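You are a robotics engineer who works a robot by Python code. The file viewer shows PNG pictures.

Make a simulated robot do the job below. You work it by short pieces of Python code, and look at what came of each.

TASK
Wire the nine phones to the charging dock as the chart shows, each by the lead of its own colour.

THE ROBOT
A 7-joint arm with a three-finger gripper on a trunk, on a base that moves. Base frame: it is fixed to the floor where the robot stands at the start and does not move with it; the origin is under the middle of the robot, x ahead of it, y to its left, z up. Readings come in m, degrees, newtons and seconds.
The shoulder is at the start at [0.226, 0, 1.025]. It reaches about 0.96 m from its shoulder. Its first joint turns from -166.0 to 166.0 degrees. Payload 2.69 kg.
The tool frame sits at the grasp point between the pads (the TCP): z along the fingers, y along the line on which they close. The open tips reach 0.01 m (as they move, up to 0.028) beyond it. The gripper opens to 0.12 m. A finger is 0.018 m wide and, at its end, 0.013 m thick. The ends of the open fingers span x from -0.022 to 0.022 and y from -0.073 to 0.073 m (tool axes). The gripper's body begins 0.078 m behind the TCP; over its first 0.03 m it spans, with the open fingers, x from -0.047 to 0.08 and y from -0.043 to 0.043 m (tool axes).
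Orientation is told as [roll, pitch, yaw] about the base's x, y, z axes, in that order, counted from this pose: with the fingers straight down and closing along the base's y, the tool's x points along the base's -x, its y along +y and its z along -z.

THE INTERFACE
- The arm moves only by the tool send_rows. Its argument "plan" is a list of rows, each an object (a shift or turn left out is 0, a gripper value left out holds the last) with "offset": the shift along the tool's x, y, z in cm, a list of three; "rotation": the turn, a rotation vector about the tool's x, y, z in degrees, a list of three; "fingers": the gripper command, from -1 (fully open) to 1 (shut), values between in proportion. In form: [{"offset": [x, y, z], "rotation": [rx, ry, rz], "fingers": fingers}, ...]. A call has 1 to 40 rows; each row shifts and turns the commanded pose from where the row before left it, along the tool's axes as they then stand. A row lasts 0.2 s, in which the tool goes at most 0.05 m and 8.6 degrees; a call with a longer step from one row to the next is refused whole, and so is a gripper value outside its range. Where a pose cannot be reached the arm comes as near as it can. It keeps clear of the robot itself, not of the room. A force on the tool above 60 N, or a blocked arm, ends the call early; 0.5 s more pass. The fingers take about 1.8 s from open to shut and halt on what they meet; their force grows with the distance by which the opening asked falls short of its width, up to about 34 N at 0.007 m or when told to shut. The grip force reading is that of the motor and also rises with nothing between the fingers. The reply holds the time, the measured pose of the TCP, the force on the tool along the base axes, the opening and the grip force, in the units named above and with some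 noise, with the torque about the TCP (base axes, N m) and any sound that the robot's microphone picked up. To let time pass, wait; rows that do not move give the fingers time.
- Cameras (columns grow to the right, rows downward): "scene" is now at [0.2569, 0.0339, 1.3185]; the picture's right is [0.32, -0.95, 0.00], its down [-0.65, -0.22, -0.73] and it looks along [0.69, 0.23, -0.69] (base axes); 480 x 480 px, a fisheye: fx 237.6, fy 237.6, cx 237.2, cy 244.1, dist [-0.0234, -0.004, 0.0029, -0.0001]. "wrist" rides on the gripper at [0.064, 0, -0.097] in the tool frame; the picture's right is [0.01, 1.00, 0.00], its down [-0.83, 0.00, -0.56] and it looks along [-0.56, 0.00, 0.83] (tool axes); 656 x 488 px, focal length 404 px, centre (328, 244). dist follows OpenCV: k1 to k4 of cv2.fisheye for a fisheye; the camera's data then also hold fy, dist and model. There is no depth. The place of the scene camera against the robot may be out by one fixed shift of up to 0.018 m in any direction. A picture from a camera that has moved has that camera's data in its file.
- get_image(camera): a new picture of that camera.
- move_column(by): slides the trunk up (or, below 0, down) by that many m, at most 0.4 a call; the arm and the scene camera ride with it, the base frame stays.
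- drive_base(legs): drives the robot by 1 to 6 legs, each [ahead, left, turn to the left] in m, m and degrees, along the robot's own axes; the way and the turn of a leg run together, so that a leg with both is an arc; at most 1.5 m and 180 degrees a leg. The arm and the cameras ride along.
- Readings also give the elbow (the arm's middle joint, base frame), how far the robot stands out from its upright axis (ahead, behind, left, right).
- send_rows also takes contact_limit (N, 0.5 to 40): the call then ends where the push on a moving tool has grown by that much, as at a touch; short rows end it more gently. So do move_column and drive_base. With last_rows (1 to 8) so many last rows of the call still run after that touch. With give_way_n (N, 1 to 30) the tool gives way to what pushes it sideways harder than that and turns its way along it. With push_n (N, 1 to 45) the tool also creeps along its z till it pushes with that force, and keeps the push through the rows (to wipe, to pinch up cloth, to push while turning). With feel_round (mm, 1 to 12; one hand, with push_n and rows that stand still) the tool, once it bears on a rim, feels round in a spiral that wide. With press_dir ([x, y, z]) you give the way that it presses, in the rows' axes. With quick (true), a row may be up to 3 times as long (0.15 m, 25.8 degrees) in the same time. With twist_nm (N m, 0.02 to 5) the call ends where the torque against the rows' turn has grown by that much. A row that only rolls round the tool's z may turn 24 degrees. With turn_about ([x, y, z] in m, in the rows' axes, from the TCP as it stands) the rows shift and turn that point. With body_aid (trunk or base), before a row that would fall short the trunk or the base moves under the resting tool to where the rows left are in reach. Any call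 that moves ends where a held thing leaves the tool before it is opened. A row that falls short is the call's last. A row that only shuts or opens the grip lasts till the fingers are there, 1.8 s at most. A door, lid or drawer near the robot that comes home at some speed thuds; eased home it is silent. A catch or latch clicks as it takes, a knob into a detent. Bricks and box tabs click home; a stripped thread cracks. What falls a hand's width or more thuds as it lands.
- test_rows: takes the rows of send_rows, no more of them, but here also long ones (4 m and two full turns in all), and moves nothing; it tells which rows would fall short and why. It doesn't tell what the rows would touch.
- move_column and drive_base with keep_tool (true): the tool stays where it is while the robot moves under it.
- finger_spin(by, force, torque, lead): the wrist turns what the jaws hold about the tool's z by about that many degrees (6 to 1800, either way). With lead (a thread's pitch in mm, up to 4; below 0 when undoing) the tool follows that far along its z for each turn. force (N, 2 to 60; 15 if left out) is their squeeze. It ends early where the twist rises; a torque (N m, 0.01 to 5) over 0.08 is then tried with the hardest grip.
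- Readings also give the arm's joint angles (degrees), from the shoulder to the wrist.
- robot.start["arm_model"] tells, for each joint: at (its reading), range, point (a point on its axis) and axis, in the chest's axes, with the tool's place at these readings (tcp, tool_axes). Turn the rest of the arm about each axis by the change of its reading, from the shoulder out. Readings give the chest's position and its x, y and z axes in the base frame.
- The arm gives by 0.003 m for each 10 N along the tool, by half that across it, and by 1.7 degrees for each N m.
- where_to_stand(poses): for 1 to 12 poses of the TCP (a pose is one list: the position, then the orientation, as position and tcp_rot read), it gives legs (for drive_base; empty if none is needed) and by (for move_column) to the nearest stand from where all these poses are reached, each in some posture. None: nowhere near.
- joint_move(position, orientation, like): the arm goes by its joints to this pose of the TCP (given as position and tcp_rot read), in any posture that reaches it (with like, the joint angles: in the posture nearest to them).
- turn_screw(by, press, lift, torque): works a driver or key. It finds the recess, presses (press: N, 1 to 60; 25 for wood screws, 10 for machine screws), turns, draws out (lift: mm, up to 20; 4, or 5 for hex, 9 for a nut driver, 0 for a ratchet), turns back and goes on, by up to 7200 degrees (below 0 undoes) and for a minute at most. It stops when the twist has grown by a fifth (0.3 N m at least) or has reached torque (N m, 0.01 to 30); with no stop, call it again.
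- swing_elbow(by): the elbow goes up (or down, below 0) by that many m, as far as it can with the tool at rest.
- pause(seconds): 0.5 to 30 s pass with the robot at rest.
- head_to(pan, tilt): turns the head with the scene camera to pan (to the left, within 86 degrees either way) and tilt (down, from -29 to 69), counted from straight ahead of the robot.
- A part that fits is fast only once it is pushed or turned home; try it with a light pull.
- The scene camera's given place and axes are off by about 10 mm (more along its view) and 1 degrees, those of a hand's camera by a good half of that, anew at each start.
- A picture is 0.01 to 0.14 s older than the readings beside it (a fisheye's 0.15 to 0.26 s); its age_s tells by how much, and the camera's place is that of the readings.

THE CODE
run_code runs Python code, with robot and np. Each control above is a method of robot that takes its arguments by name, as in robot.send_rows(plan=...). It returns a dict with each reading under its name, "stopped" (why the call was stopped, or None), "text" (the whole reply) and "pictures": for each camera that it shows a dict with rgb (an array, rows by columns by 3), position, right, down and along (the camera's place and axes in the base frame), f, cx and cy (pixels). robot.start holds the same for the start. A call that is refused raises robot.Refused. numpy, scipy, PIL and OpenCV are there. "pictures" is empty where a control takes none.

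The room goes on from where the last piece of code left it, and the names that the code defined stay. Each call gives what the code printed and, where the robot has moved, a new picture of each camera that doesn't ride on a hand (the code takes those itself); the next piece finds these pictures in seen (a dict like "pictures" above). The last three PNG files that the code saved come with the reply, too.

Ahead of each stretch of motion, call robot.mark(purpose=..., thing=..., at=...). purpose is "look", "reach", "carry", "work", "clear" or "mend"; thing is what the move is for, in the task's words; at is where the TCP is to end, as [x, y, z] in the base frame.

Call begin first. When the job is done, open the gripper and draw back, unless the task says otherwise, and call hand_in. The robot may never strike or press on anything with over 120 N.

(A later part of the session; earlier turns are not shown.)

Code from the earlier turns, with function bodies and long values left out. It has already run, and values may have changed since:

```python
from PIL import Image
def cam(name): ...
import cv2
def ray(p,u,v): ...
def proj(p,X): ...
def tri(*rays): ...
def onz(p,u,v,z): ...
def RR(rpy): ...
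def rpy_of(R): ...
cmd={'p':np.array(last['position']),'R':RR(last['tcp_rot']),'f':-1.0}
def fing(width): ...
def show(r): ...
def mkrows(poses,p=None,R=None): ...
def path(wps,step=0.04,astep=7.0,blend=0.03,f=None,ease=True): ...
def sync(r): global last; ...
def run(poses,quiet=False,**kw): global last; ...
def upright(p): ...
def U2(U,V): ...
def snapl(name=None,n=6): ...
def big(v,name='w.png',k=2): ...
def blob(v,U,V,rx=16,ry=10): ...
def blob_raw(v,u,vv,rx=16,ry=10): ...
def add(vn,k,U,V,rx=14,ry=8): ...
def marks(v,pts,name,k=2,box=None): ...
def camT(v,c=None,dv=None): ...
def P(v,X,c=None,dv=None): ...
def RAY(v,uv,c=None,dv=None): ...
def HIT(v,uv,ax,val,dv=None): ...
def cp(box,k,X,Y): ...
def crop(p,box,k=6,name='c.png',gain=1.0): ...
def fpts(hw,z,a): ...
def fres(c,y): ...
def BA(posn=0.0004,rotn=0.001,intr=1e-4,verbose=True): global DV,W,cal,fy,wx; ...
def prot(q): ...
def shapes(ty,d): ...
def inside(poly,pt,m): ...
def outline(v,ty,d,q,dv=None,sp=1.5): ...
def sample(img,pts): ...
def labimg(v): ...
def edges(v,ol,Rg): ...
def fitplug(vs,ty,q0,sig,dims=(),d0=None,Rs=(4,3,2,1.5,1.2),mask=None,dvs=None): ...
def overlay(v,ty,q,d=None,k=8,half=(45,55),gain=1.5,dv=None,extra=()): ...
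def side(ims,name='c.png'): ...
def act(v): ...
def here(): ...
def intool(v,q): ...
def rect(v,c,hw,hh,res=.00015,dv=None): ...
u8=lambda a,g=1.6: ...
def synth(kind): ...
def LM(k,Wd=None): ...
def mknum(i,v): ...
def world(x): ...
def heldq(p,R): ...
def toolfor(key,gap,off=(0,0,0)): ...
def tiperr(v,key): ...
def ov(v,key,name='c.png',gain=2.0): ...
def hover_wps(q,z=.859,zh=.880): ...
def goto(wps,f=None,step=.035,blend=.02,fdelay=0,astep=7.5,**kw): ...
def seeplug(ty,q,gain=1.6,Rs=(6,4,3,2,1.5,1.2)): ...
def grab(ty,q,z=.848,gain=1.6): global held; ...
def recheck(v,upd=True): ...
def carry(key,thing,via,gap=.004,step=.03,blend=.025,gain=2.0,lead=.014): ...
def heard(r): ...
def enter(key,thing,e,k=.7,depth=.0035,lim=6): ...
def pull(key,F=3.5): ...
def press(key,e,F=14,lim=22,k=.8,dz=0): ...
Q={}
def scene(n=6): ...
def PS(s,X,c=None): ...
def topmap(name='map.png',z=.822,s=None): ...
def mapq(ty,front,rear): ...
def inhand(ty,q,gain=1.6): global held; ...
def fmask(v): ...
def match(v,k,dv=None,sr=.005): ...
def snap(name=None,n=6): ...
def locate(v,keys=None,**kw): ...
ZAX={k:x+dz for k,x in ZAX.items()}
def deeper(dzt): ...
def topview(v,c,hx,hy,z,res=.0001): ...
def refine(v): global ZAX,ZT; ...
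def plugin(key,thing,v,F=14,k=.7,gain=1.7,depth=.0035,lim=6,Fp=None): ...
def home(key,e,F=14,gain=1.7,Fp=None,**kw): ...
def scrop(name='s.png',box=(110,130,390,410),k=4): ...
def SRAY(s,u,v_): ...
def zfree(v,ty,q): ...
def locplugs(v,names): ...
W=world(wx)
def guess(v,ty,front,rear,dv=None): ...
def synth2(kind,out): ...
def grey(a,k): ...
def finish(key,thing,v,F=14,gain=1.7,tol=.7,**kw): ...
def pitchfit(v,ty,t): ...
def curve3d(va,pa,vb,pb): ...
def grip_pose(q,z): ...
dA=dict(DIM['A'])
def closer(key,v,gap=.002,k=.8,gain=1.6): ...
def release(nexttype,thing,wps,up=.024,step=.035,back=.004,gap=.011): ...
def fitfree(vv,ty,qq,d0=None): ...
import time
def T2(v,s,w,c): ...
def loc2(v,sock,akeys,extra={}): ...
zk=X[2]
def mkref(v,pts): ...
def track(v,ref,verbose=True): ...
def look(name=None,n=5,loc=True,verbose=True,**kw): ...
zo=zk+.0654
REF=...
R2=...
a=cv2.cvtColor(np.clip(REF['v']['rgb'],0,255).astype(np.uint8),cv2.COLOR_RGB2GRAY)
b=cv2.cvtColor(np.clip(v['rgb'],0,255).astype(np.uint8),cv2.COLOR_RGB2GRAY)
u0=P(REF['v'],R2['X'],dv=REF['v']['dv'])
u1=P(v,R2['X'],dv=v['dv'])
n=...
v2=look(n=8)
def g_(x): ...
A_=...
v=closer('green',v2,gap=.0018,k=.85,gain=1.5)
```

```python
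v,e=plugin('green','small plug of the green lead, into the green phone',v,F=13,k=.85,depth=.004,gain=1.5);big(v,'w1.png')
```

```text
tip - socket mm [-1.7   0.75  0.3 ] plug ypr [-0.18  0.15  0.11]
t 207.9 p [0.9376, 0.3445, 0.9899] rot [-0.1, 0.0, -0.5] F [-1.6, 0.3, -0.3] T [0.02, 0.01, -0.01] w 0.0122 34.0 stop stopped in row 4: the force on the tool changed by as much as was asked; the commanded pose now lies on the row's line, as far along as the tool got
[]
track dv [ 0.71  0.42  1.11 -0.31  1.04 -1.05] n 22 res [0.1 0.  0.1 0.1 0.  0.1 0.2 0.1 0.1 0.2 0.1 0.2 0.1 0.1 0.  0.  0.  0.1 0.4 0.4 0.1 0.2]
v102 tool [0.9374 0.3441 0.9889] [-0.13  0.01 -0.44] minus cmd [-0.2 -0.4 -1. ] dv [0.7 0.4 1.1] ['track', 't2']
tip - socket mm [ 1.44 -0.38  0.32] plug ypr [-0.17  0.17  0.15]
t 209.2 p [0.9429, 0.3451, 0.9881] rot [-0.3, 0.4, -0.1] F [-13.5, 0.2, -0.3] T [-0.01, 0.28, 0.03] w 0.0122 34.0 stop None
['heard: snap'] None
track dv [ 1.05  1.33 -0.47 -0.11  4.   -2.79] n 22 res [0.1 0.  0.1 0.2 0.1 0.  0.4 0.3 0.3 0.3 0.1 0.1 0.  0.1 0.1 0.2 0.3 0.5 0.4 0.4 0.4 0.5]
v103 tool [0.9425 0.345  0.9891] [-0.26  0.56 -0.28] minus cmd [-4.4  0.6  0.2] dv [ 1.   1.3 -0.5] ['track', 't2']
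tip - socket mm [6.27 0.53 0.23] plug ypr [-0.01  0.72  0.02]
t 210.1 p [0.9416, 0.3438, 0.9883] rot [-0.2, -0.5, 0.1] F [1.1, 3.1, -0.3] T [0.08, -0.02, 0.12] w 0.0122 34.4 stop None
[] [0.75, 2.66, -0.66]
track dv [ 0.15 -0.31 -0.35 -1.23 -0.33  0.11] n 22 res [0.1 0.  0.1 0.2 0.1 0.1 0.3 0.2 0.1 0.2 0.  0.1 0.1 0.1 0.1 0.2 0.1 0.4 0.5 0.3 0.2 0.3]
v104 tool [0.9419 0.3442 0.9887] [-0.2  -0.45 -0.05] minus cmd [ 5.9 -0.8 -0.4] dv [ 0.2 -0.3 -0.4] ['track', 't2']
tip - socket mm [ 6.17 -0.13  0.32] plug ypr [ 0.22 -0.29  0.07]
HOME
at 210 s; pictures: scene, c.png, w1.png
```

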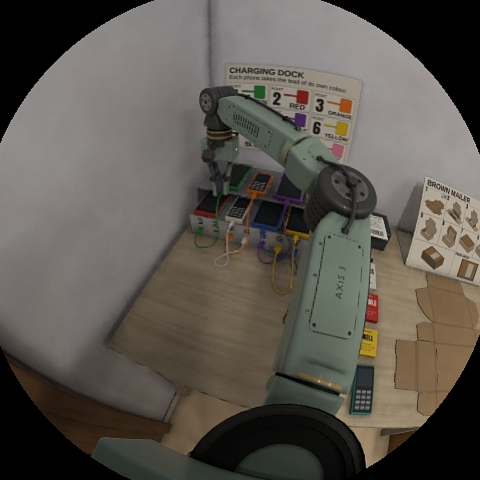

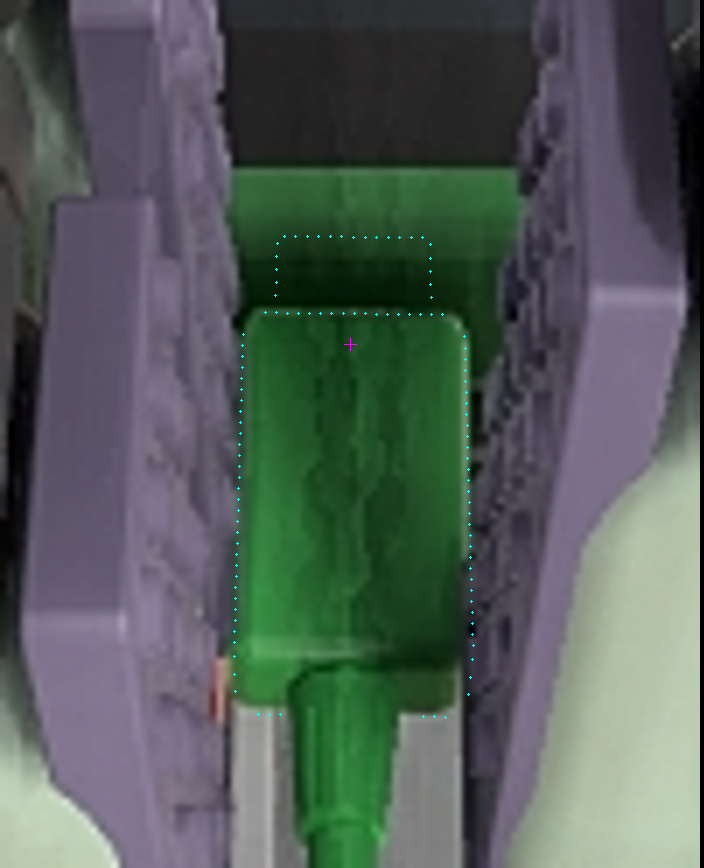

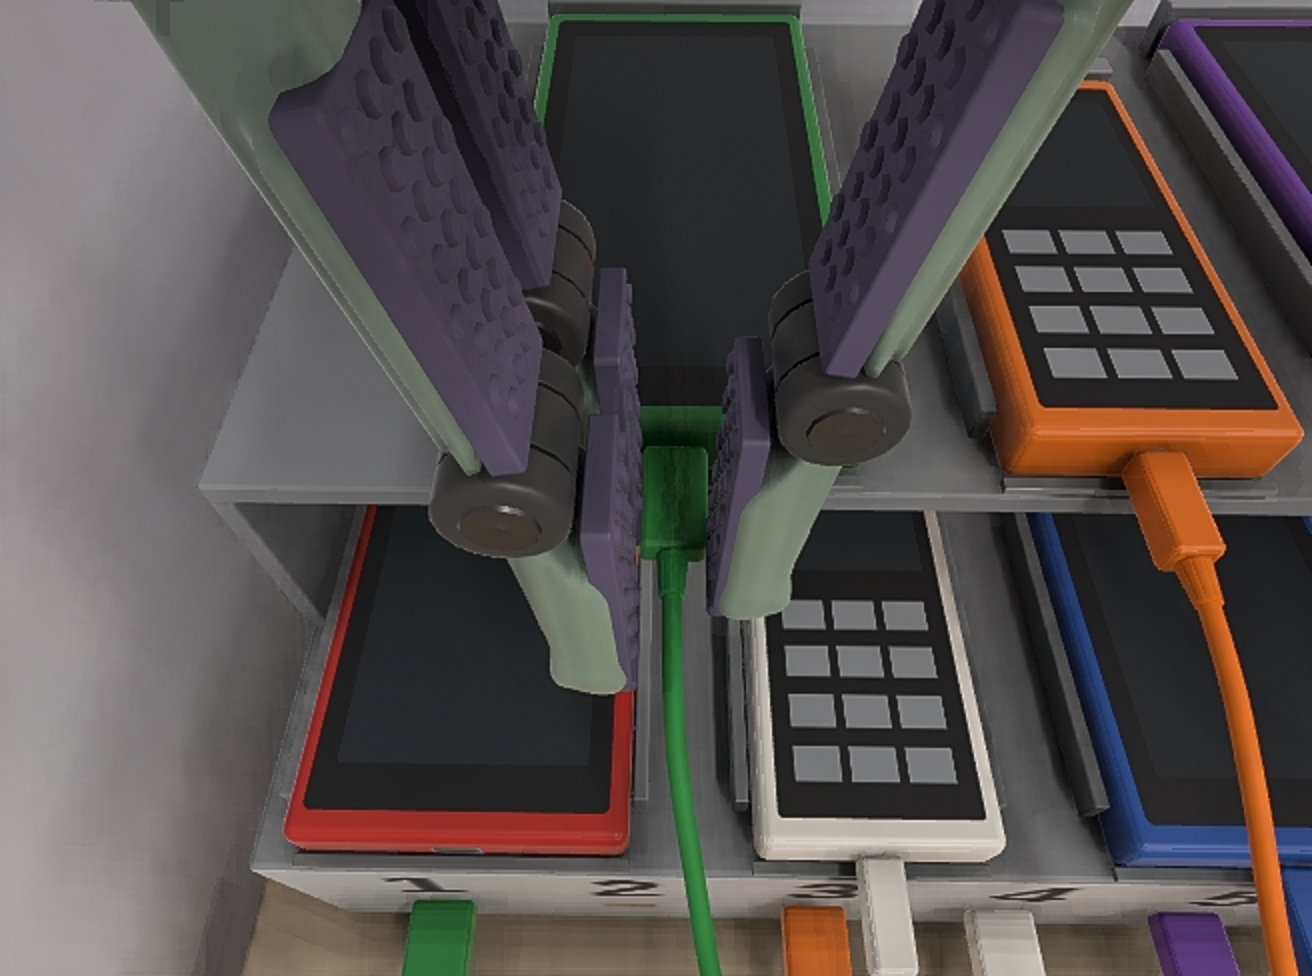

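```python
REF=None
q=Q['redA'].copy();q[2]=ZAX['A'];q[4:]=0;q[0]+=.002
g,R=grip_pose(q,.862)
wps=release('A','green lead',[((.86,.27,1.015),None),((.755,.075,.95),R),(g+[0,0,.025],R),(g,R)])
robot.mark(purpose='reach',thing='dock plug of the red lead',at=[float(x) for x in grip_pose(q,.8484)[0]])
r=goto(wps,f=fing(.025),fdelay=3,blend=.04,step=.045)
v,q=seeplug('A',q);fitfree(v,'A',q,dA); scrop()
```

```text
t 213.9 p [0.7322, 0.0236, 0.8628] rot [-0.1, 0.0, 2.9] F [-0.2, -0.4, -0.5] T [0.0, 0.03, 0.03] w 0.0252 0.0 stop None
no landmarks
v105 tool [0.7324 0.0242 0.8623] [-0.04 -0.05  2.98] minus cmd [-1.7  0.3  0.3] dv [ 0.   0.  -0.5] []
plug [0.757  0.0265 0.8221 0.0719 0.0006 0.    ] yaw 4.1 res 0.08 moved [-0.9  1.3  0. ]
free: dz -0.79 pitch -2.5 0.13
at 214 s; pictures: scene, w1.png, c.png, s.png
```

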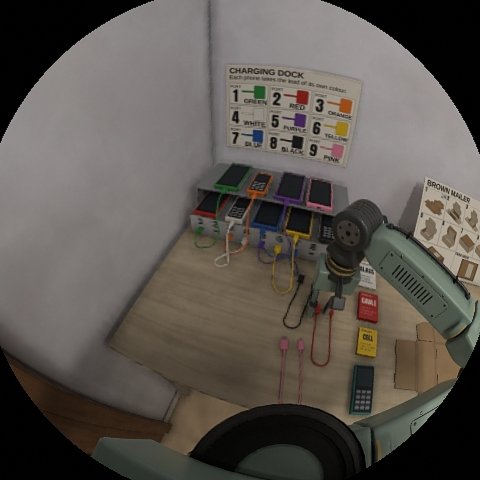

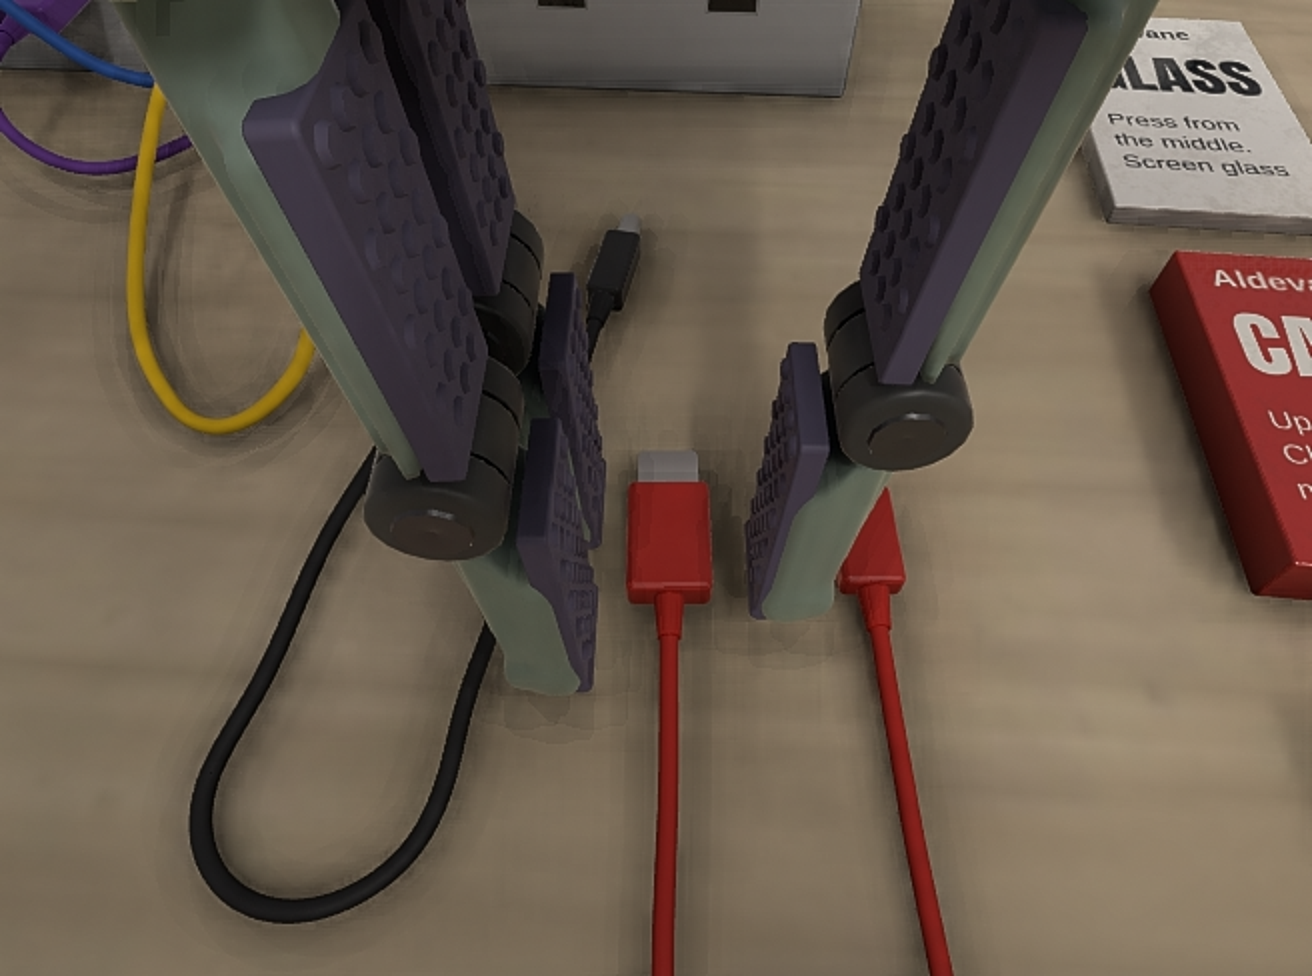

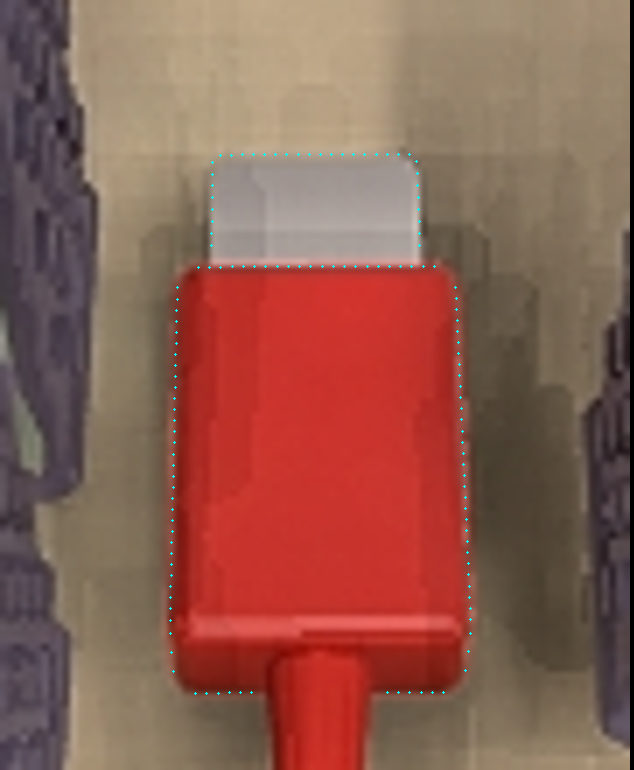

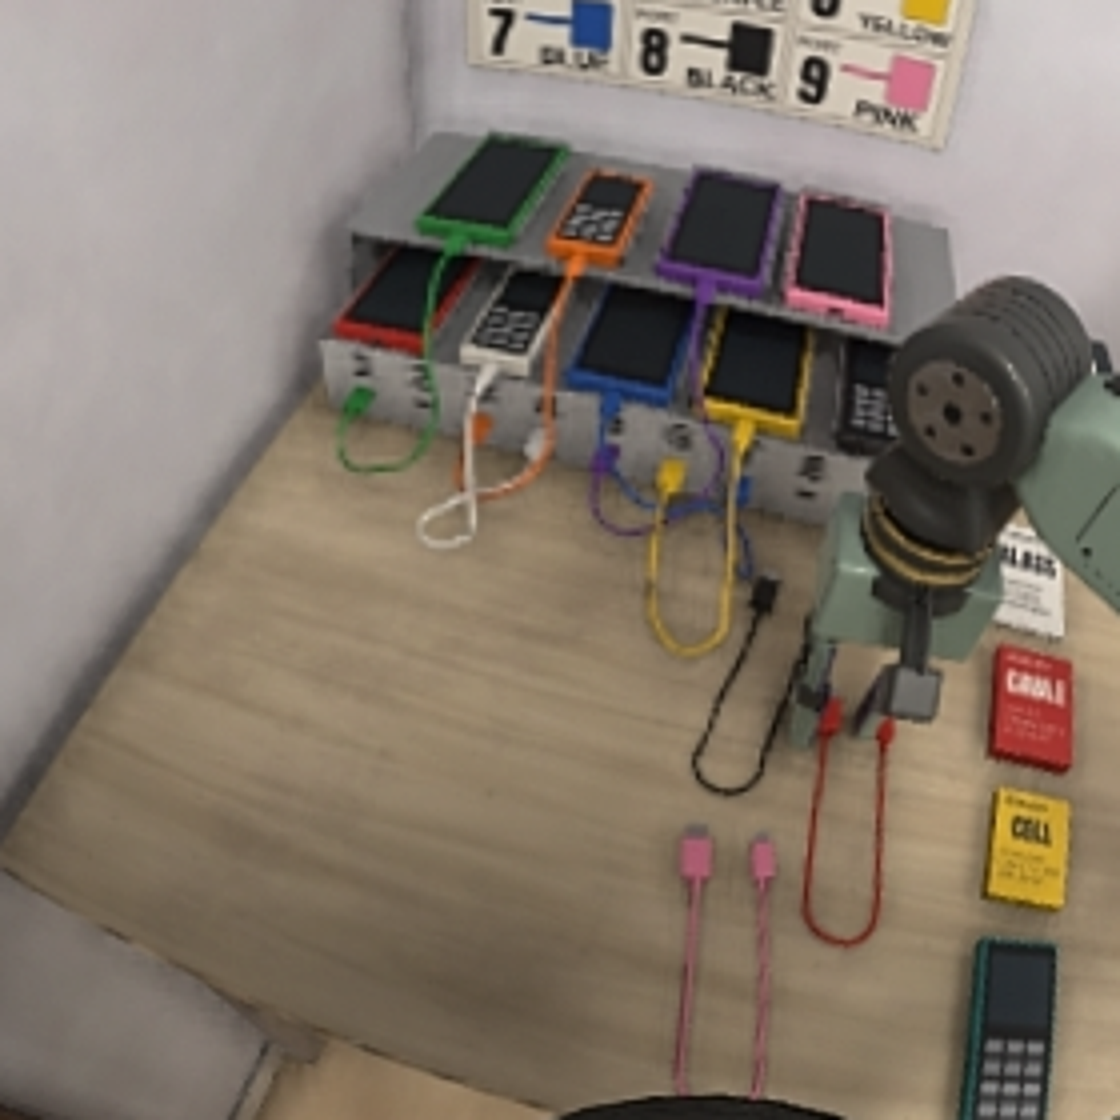

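```python
PITCH=-3.0;BACK=.0275
v=grab('A',q,z=.8486)
fitfree(v,'A',heldq(v['P'],v['RR']),dA)
```

```text
t 215.6 p [0.7289, 0.025, 0.8488] rot [0.1, -2.5, 4.1] F [0.4, 0.9, 0.5] T [-0.01, -0.01, 0.02] w 0.0252 0.1 stop stopped in row 5: the force on the tool changed by as much as was asked; the commanded pose now lies on the row's line, as far along as the tool got
touched at reading z 0.8488
t 216.5 p [0.7289, 0.025, 0.8489] rot [-0.1, -2.7, 4.1] F [-0.6, -0.4, 0.5] T [-0.04, 0.0, 0.01] w 0.016 28.5 stop None
no landmarks
v106 tool [0.7291 0.0248 0.849 ] [ 0.02 -2.57  4.11] minus cmd [-0.5  0.3 -0.1] dv [0.  0.  0.2] []
gripped [0.7568 0.0267 0.8224 0.0604 0.0021 0.0005] shift mm [-0.22  0.17  0.28] in tool [-0.0265 -0.0002  0.0278] yaw -0.65 res 0.19 w 0.016
free: dz 0.22 pitch 0.3 0.18
at 217 s; pictures: scene, w1.png, c.png
```

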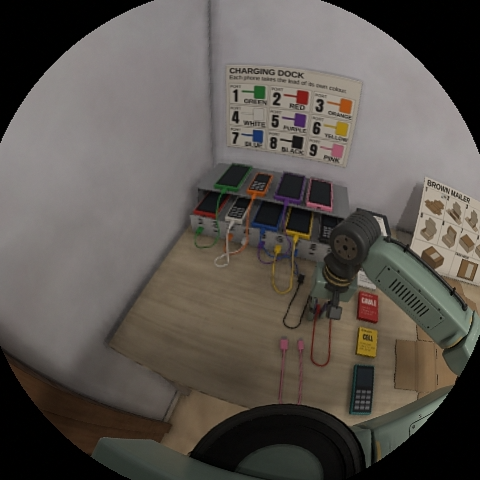

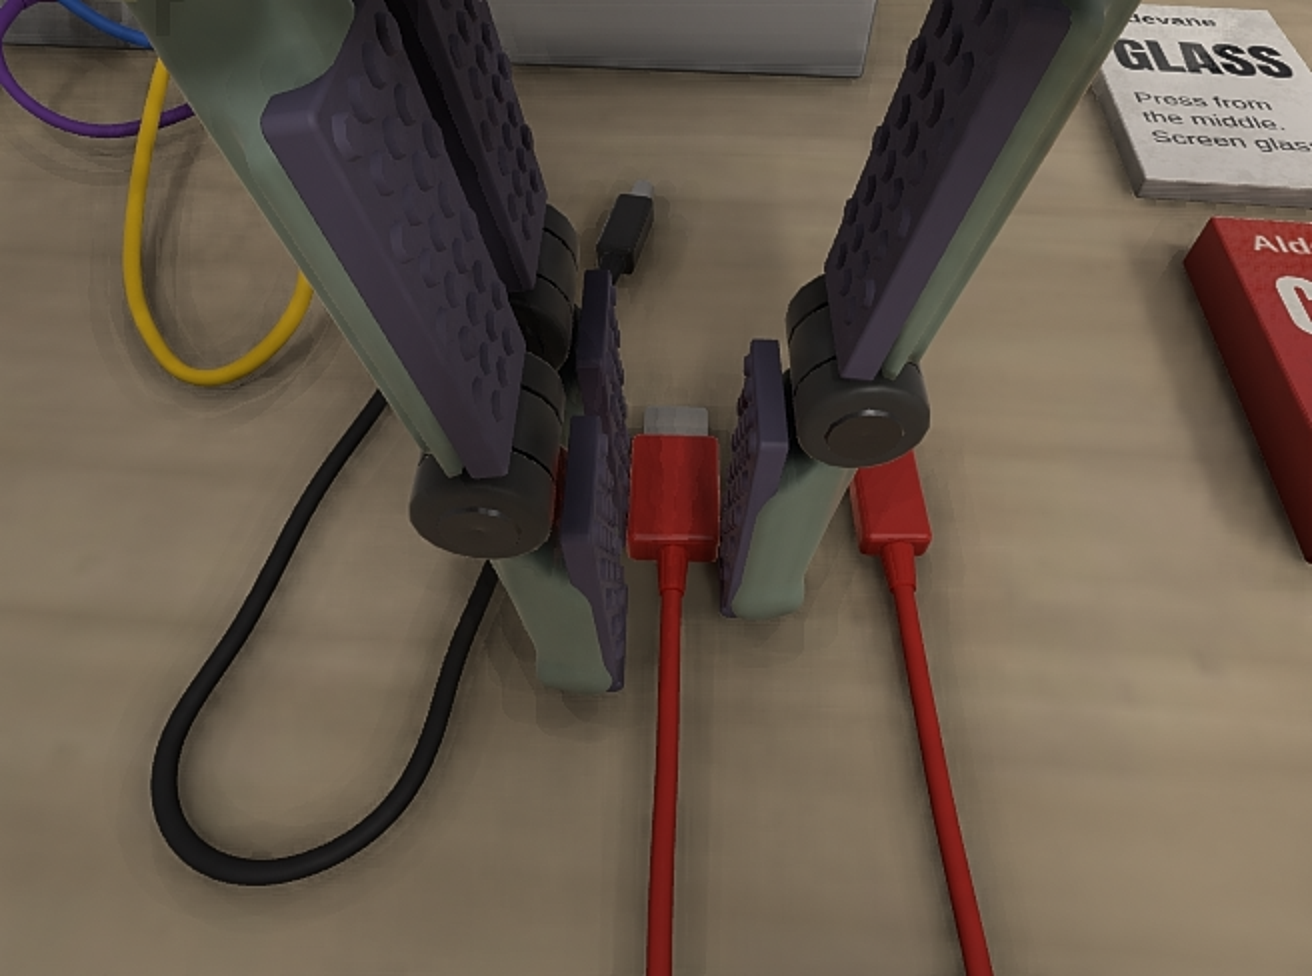

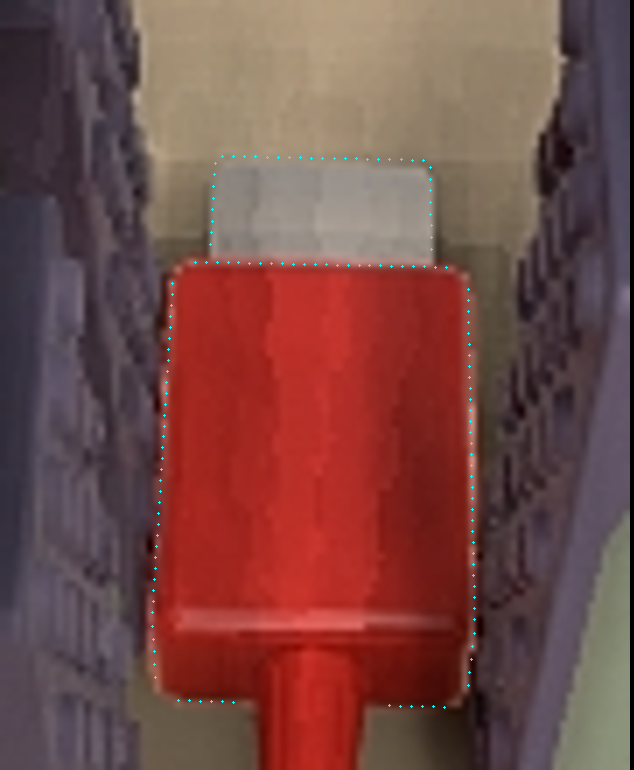

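```python
p2,R2=toolfor('2',.0035);print(p2,rpy_of(R2))
robot.mark(purpose='carry',thing='dock plug of the red lead, to port 2',at=[float(x) for x in p2])
r=goto([((.728,.020,.92),None),((.745,.000,1.06),R2),((.768,-.002,1.138),R2),((.775,.13,1.14),R2),((.795,.215,1.13),R2)],blend=.04,step=.04)
time.sleep(2.5)
v=look();big(v,'w1.png');s=scrop()
```

```text
[0.8649 0.3533 0.8732] [ 0.0188 -2.5699  0.7883]
t 219.9 p [0.7939, 0.2135, 1.13] rot [0.1, -2.4, 0.9] F [0.0, -0.6, 0.3] T [-0.03, 0.02, 0.01] w 0.016 33.4 stop None
v107 tool [0.7929 0.2126 1.1296] [ 0.13 -2.57  0.89] minus cmd [-2.1 -2.4 -0.4] dv [-0.7  0.6  0.1] ['8', '9', 'pink', 'n8', 'n9']
at 221 s; pictures: scene, w1.png, s.png
```

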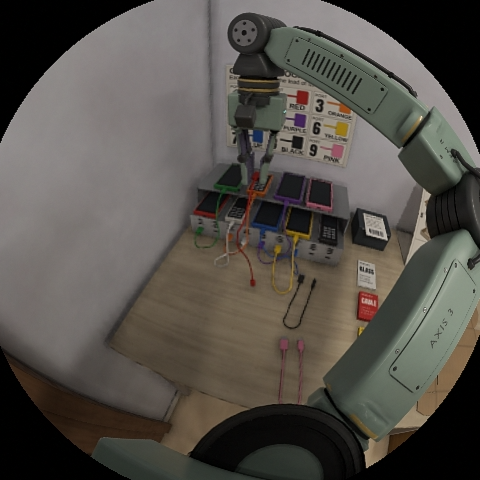

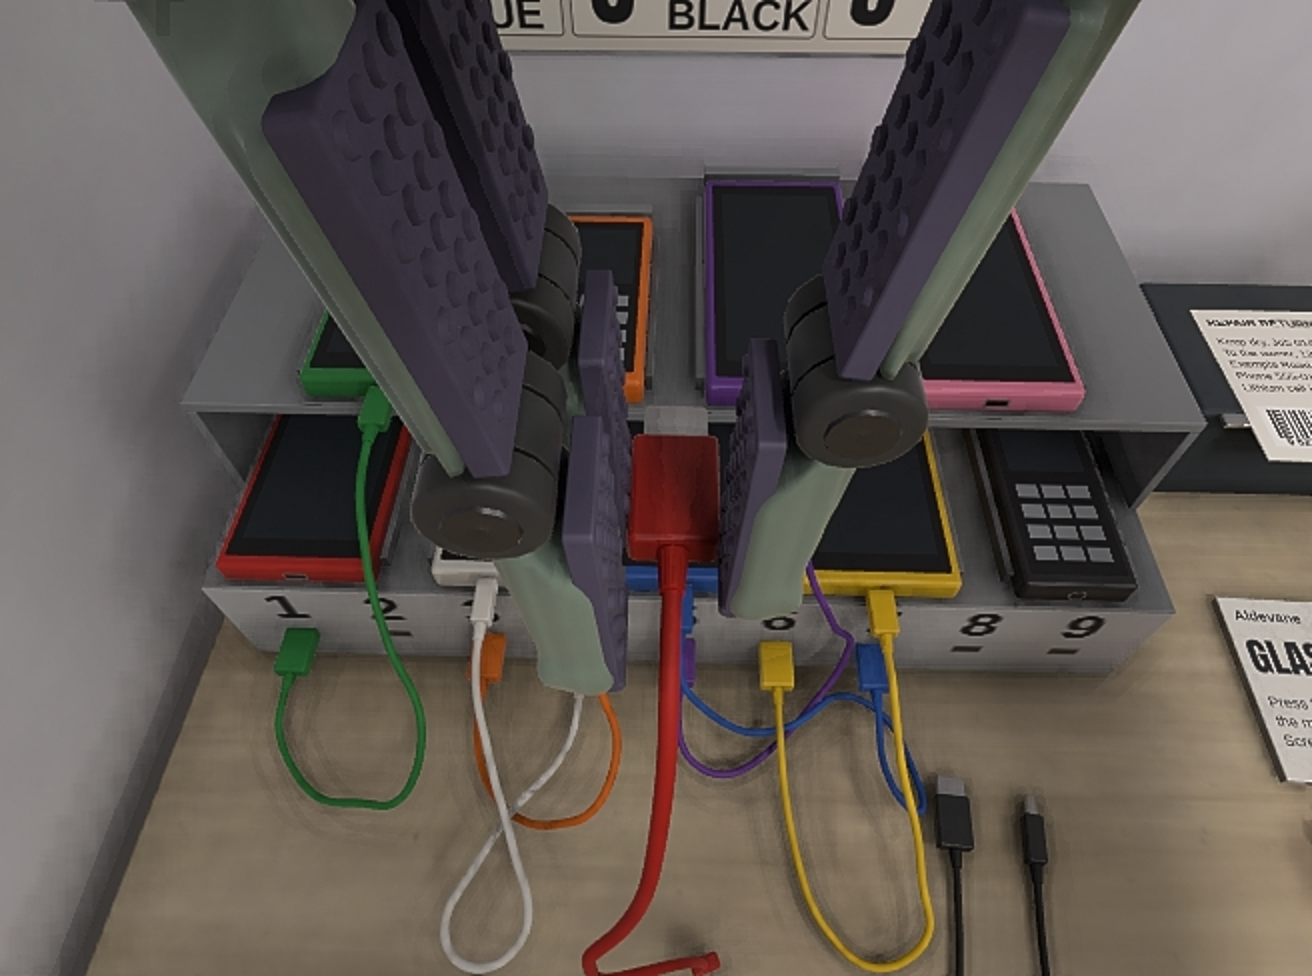

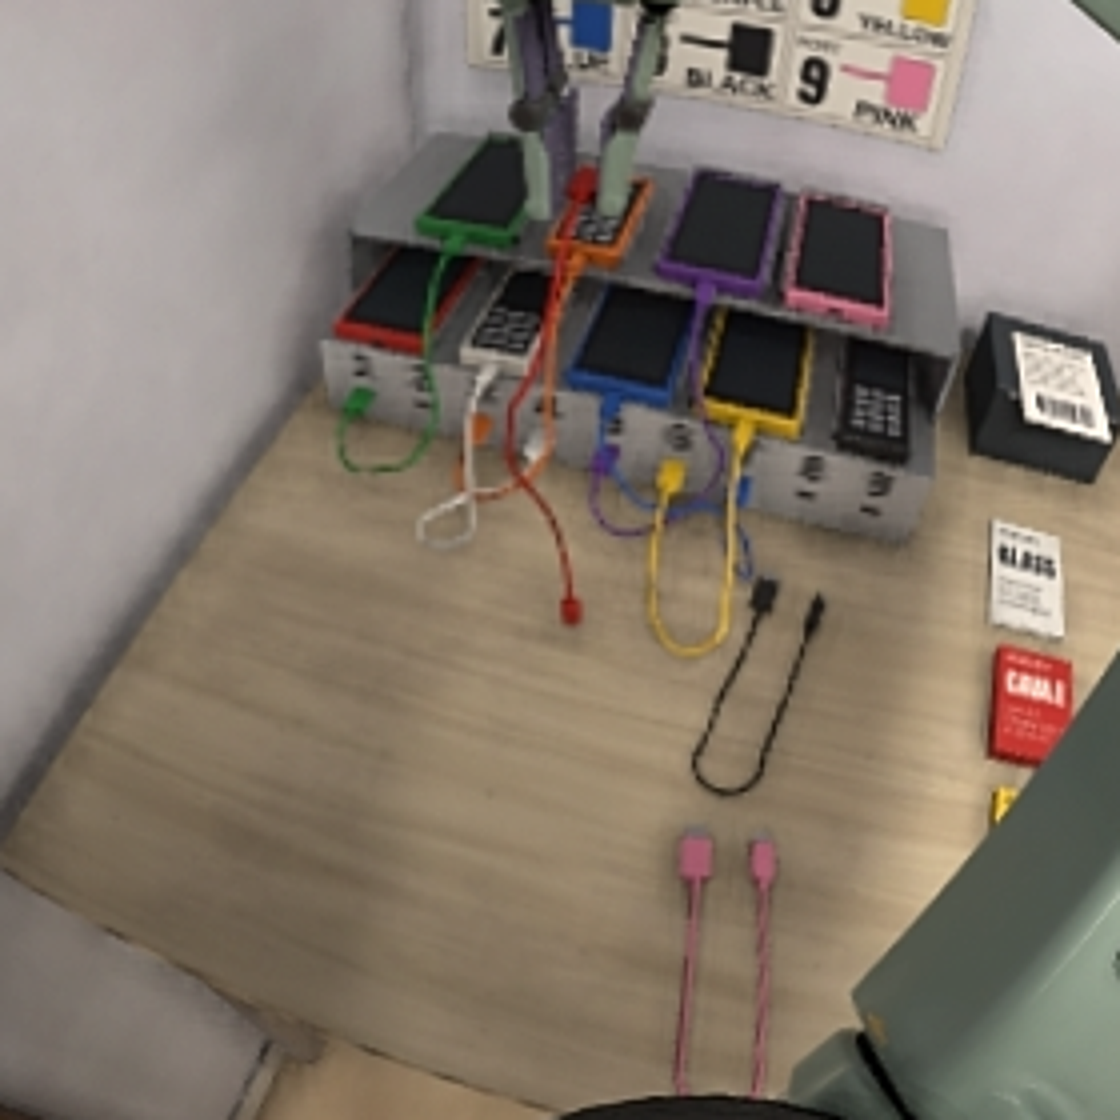

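```python
print('plug',T2(v,s,(708,964),(570,610)),'bend',T2(v,s,(590,962),(510,440)))
def cv3(wp,sp):
    sp=np.array(sp,float);t=np.linspace(0,len(sp)-1,200);S=np.c_[np.interp(t,range(len(sp)),sp[:,0]),np.interp(t,range(len(sp)),sp[:,1])]
    for w in wp:
        rs=[T2(v,s,w,c) for c in S];er=np.array([r[1][0] for r in rs])
        idx=[i for i in range(len(er)) if er[i]<1.2 and er[i]<=er[max(0,i-3):i+4].min()]
        print(w,[(rs[i][0].round(3).tolist()) for i in idx[:1]+idx[-1:] if .81<rs[i][0][2]<1.0])
cv3([(361,480),(366,560),(385,630),(412,690),(421,745),(405,795),(350,803),(300,780),(279,725)],[(445,260),(432,310),(428,360),(436,420),(425,450),(405,466),(365,468),(345,455),(342,430)])
cv3([(478,660),(497,780),(520,860),(528,920),(490,970),(447,930),(470,870)],[(472,410),(471,470),(474,520),(468,541),(440,546),(420,535),(428,515),(462,500)])
```

```text
plug (array([0.7638, 0.1958, 0.8382]), [1.3, 1.3]) bend (array([0.7474, 0.2317, 0.9847]), [0.2, 0.2])
(361, 480) [[0.902, 0.33, 0.981]]
(366, 560) [[0.88, 0.33, 0.96]]
(385, 630) [[0.871, 0.332, 0.919]]
(412, 690) [[0.854, 0.322, 0.897], [0.889, 0.351, 0.812]]
(421, 745) [[0.825, 0.308, 0.914], [0.833, 0.316, 0.89]]
(405, 795) [[0.792, 0.294, 0.966], [0.815, 0.32, 0.882]]
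(350, 803) [[0.816, 0.349, 0.864]]
(300, 780) [[0.828, 0.378, 0.853], [0.828, 0.378, 0.853]]
(279, 725) [[0.854, 0.396, 0.851], [0.853, 0.396, 0.853]]
(478, 660) [[0.895, 0.311, 0.839]]
(497, 780) [[0.823, 0.284, 0.882]]
(520, 860) [[0.794, 0.272, 0.872], [0.8, 0.276, 0.843]]
(528, 920) [[0.769, 0.262, 0.898], [0.772, 0.264, 0.879]]
(490, 970) [[0.755, 0.277, 0.878], [0.751, 0.269, 0.92]]
(447, 930) [[0.769, 0.298, 0.866], [0.769, 0.297, 0.868]]
(470, 870) [[0.8, 0.302, 0.822], [0.79, 0.292, 0.869]]
at 221 s; pictures: none, as the robot has not moved
```

```python
p2,R2=toolfor('2',.0035)
robot.mark(purpose='carry',thing='dock plug of the red lead, to port 2',at=[float(x) for x in p2])
r=goto([((.75,.232,1.07),R2),((.735,.305,.985),R2),((.79,.362,.955),R2),((.853,.372,.943),R2),((.861,.369,.897),R2),(p2+[-.002,.002,.003],R2),(p2,R2),(p2,R2)],blend=.025,step=.028)
v=look();tiperr(v,'2');recheck(v);big(v,'w1.png');ov(v,'2',gain=2.0);topmap()
```

```text
t 224.4 p [0.8676, 0.3557, 0.8747] rot [0.0, -2.7, 0.8] F [-0.4, 0.5, 0.3] T [0.01, 0.04, 0.01] w 0.016 34.1 stop None
v108 tool [0.8681 0.3553 0.8735] [-0.1  -2.69  0.7 ] minus cmd [3.3 2.  0.3] dv [-0.   0.7 -0.7] ['n2', 'n4']
tip - socket mm [-0.18  1.87  0.38] plug ypr [ 0.04 -0.12 -0.12]
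in-hand shift mm [ 0.09  0.03 -0.03] yaw -0.0 res 0.17
at 224 s; pictures: scene, w1.png, c.png, map.png
```

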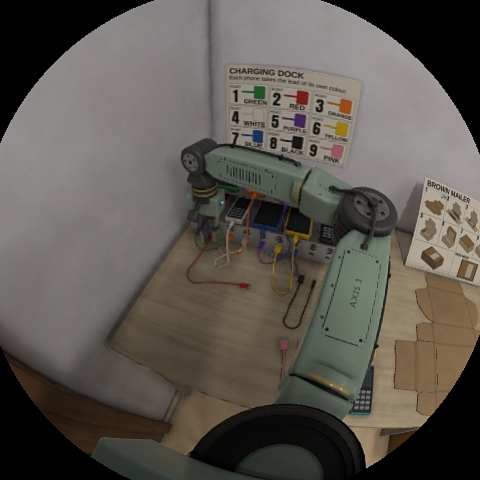

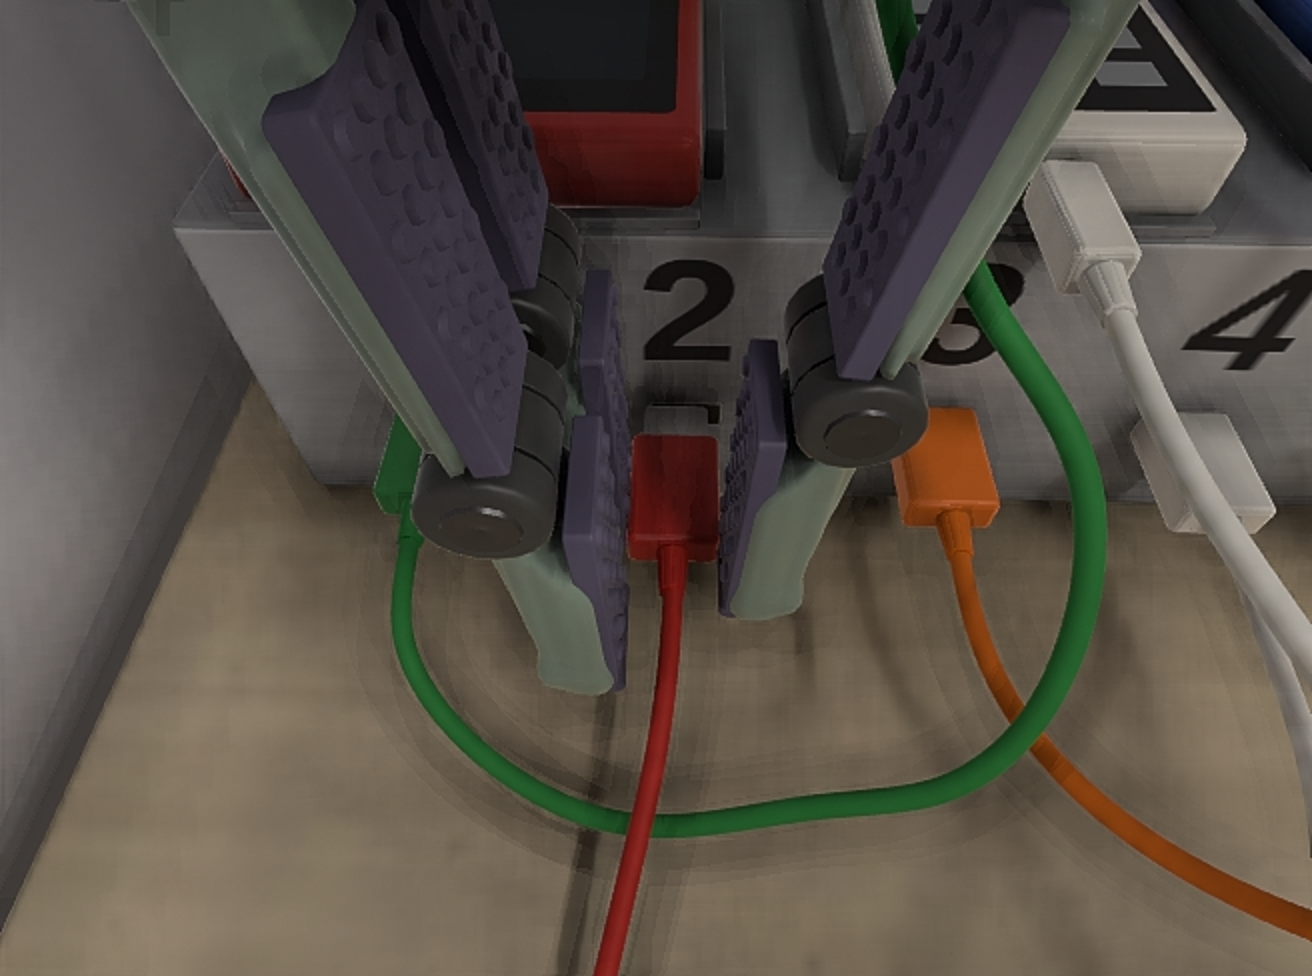

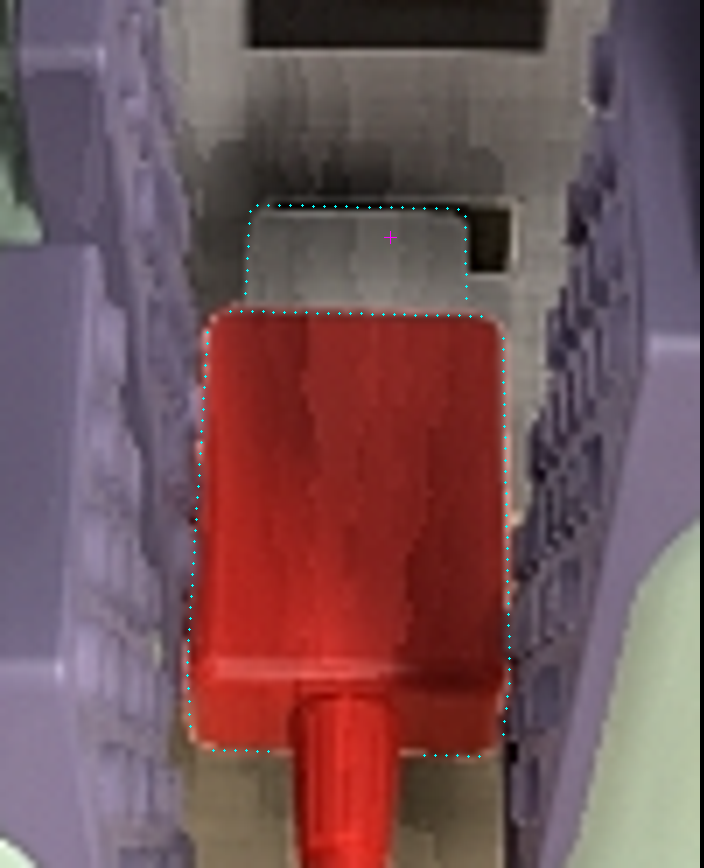

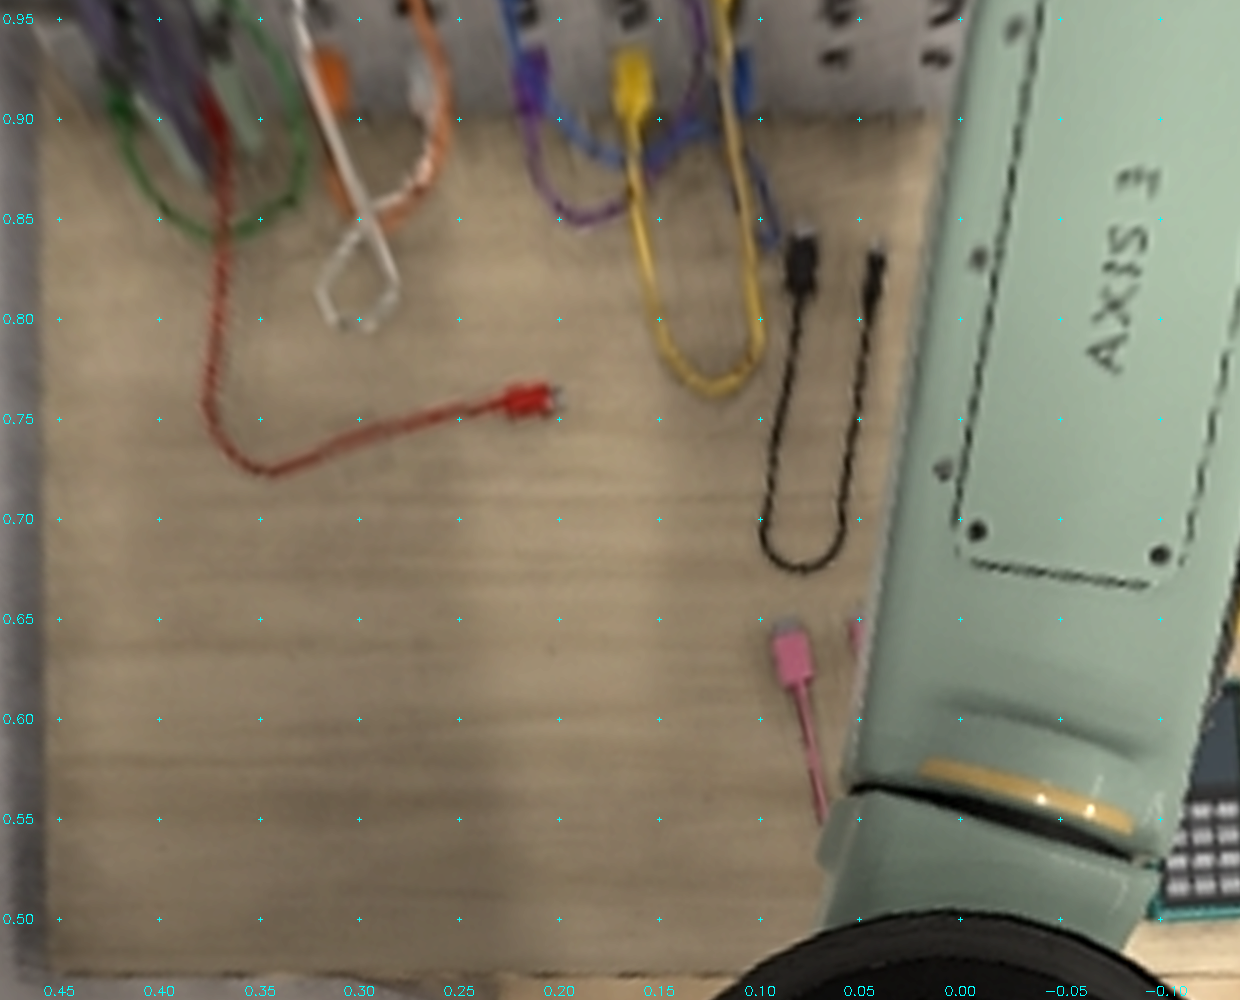

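```python
e=tiperr(v,'2')/1000;p=cmd['p']-np.array([.0008,.9*e[1],.7*e[2]]);run([(p,cmd['R'],None)]*2)
v=look();e=tiperr(v,'2');ov(v,'2',gain=2.0)
if max(abs(e[1]),abs(e[2]))<.8: v,e=plugin('2','dock plug of the red lead, into port 2',v,F=14,k=.6,depth=.004)
big(v,'w1.png')
```

```text
tip - socket mm [-0.18  1.87  0.38] plug ypr [ 0.04 -0.12 -0.12]
t 224.8 p [0.8668, 0.3536, 0.8752] rot [0.0, -2.8, 0.8] F [1.4, -0.5, -0.8] T [0.03, 0.03, 0.0] w 0.016 34.0 stop None
v109 tool [0.8671 0.3534 0.8743] [-0.  -2.7  0.8] minus cmd [-0.2 -0.2  1.1] dv [ 0.4  0.3 -0.1] ['n2', 'n4']
tip - socket mm [-1.21  0.07  1.23] plug ypr [ 0.15 -0.13 -0.02]
at 225 s; pictures: scene, c.png, w1.png
```

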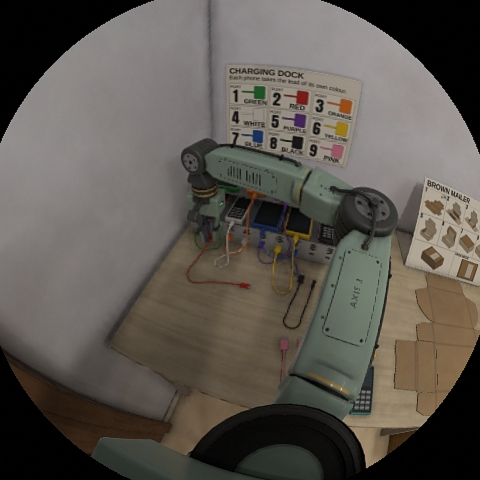

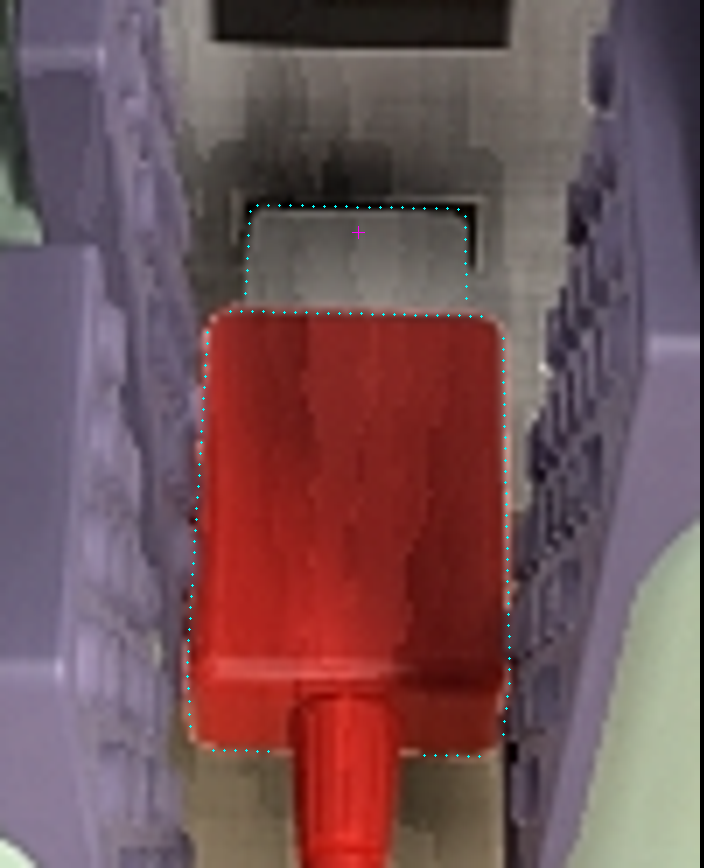

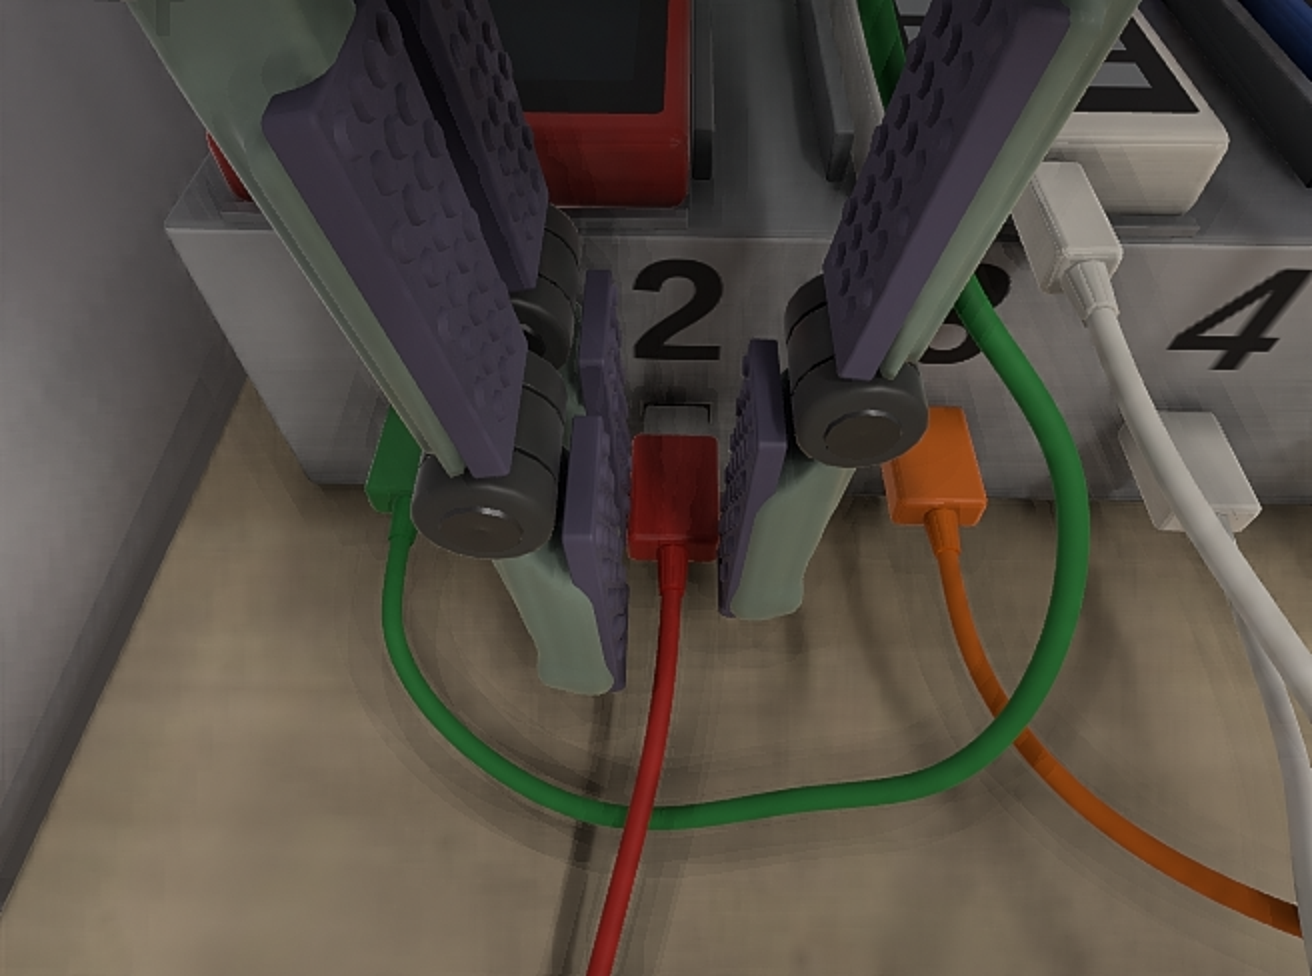

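```python
v,e=plugin('2','dock plug of the red lead, into port 2',v,F=14,k=.75,depth=.004)
topmap()
```

```text
tip - socket mm [-1.21  0.07  1.23] plug ypr [ 0.15 -0.13 -0.02]
t 225.9 p [0.8704, 0.3528, 0.8743] rot [0.0, -2.6, 0.8] F [-3.4, 1.3, -0.5] T [0.04, 0.1, 0.0] w 0.016 33.8 stop None
[]
v110 tool [0.8695 0.3526 0.8732] [ 0.06 -2.57  0.94] minus cmd [-2.8 -0.8 -0.3] dv [-0.  -0.  -0.6] ['n2', 'n4']
tip - socket mm [ 1.19 -0.63 -0.04] plug ypr [ 0.29 -0.    0.04]
t 227.3 p [0.8774, 0.3535, 0.8736] rot [-0.2, -1.8, 1.1] F [-13.2, -1.4, 0.2] T [-0.06, 0.33, -0.02] w 0.016 33.8 stop None
['heard: snap'] None
v111 tool [0.878  0.354  0.8731] [-0.22 -1.93  0.99] minus cmd [-3.3  0.9 -0.1] dv [0.  0.  0.1] ['n4']
tip - socket mm [ 9.35  0.65 -0.5 ] plug ypr [ 0.33  0.64 -0.25]
t 228.2 p [0.877, 0.3534, 0.8731] rot [0.0, -2.7, 0.8] F [1.4, 1.3, -0.3] T [-0.01, -0.01, 0.05] w 0.016 34.1 stop None
[] [1.19, 1.07, -0.68]
v112 tool [0.8772 0.3535 0.8728] [-0.03 -2.77  0.81] minus cmd [ 5.9 -0.5 -0.3] dv [0.  0.  0.5] ['n4']
tip - socket mm [ 8.92  0.19 -0.27] plug ypr [ 0.17 -0.2  -0.05]
HOME
at 228 s; pictures: scene, c.png, map.png
```

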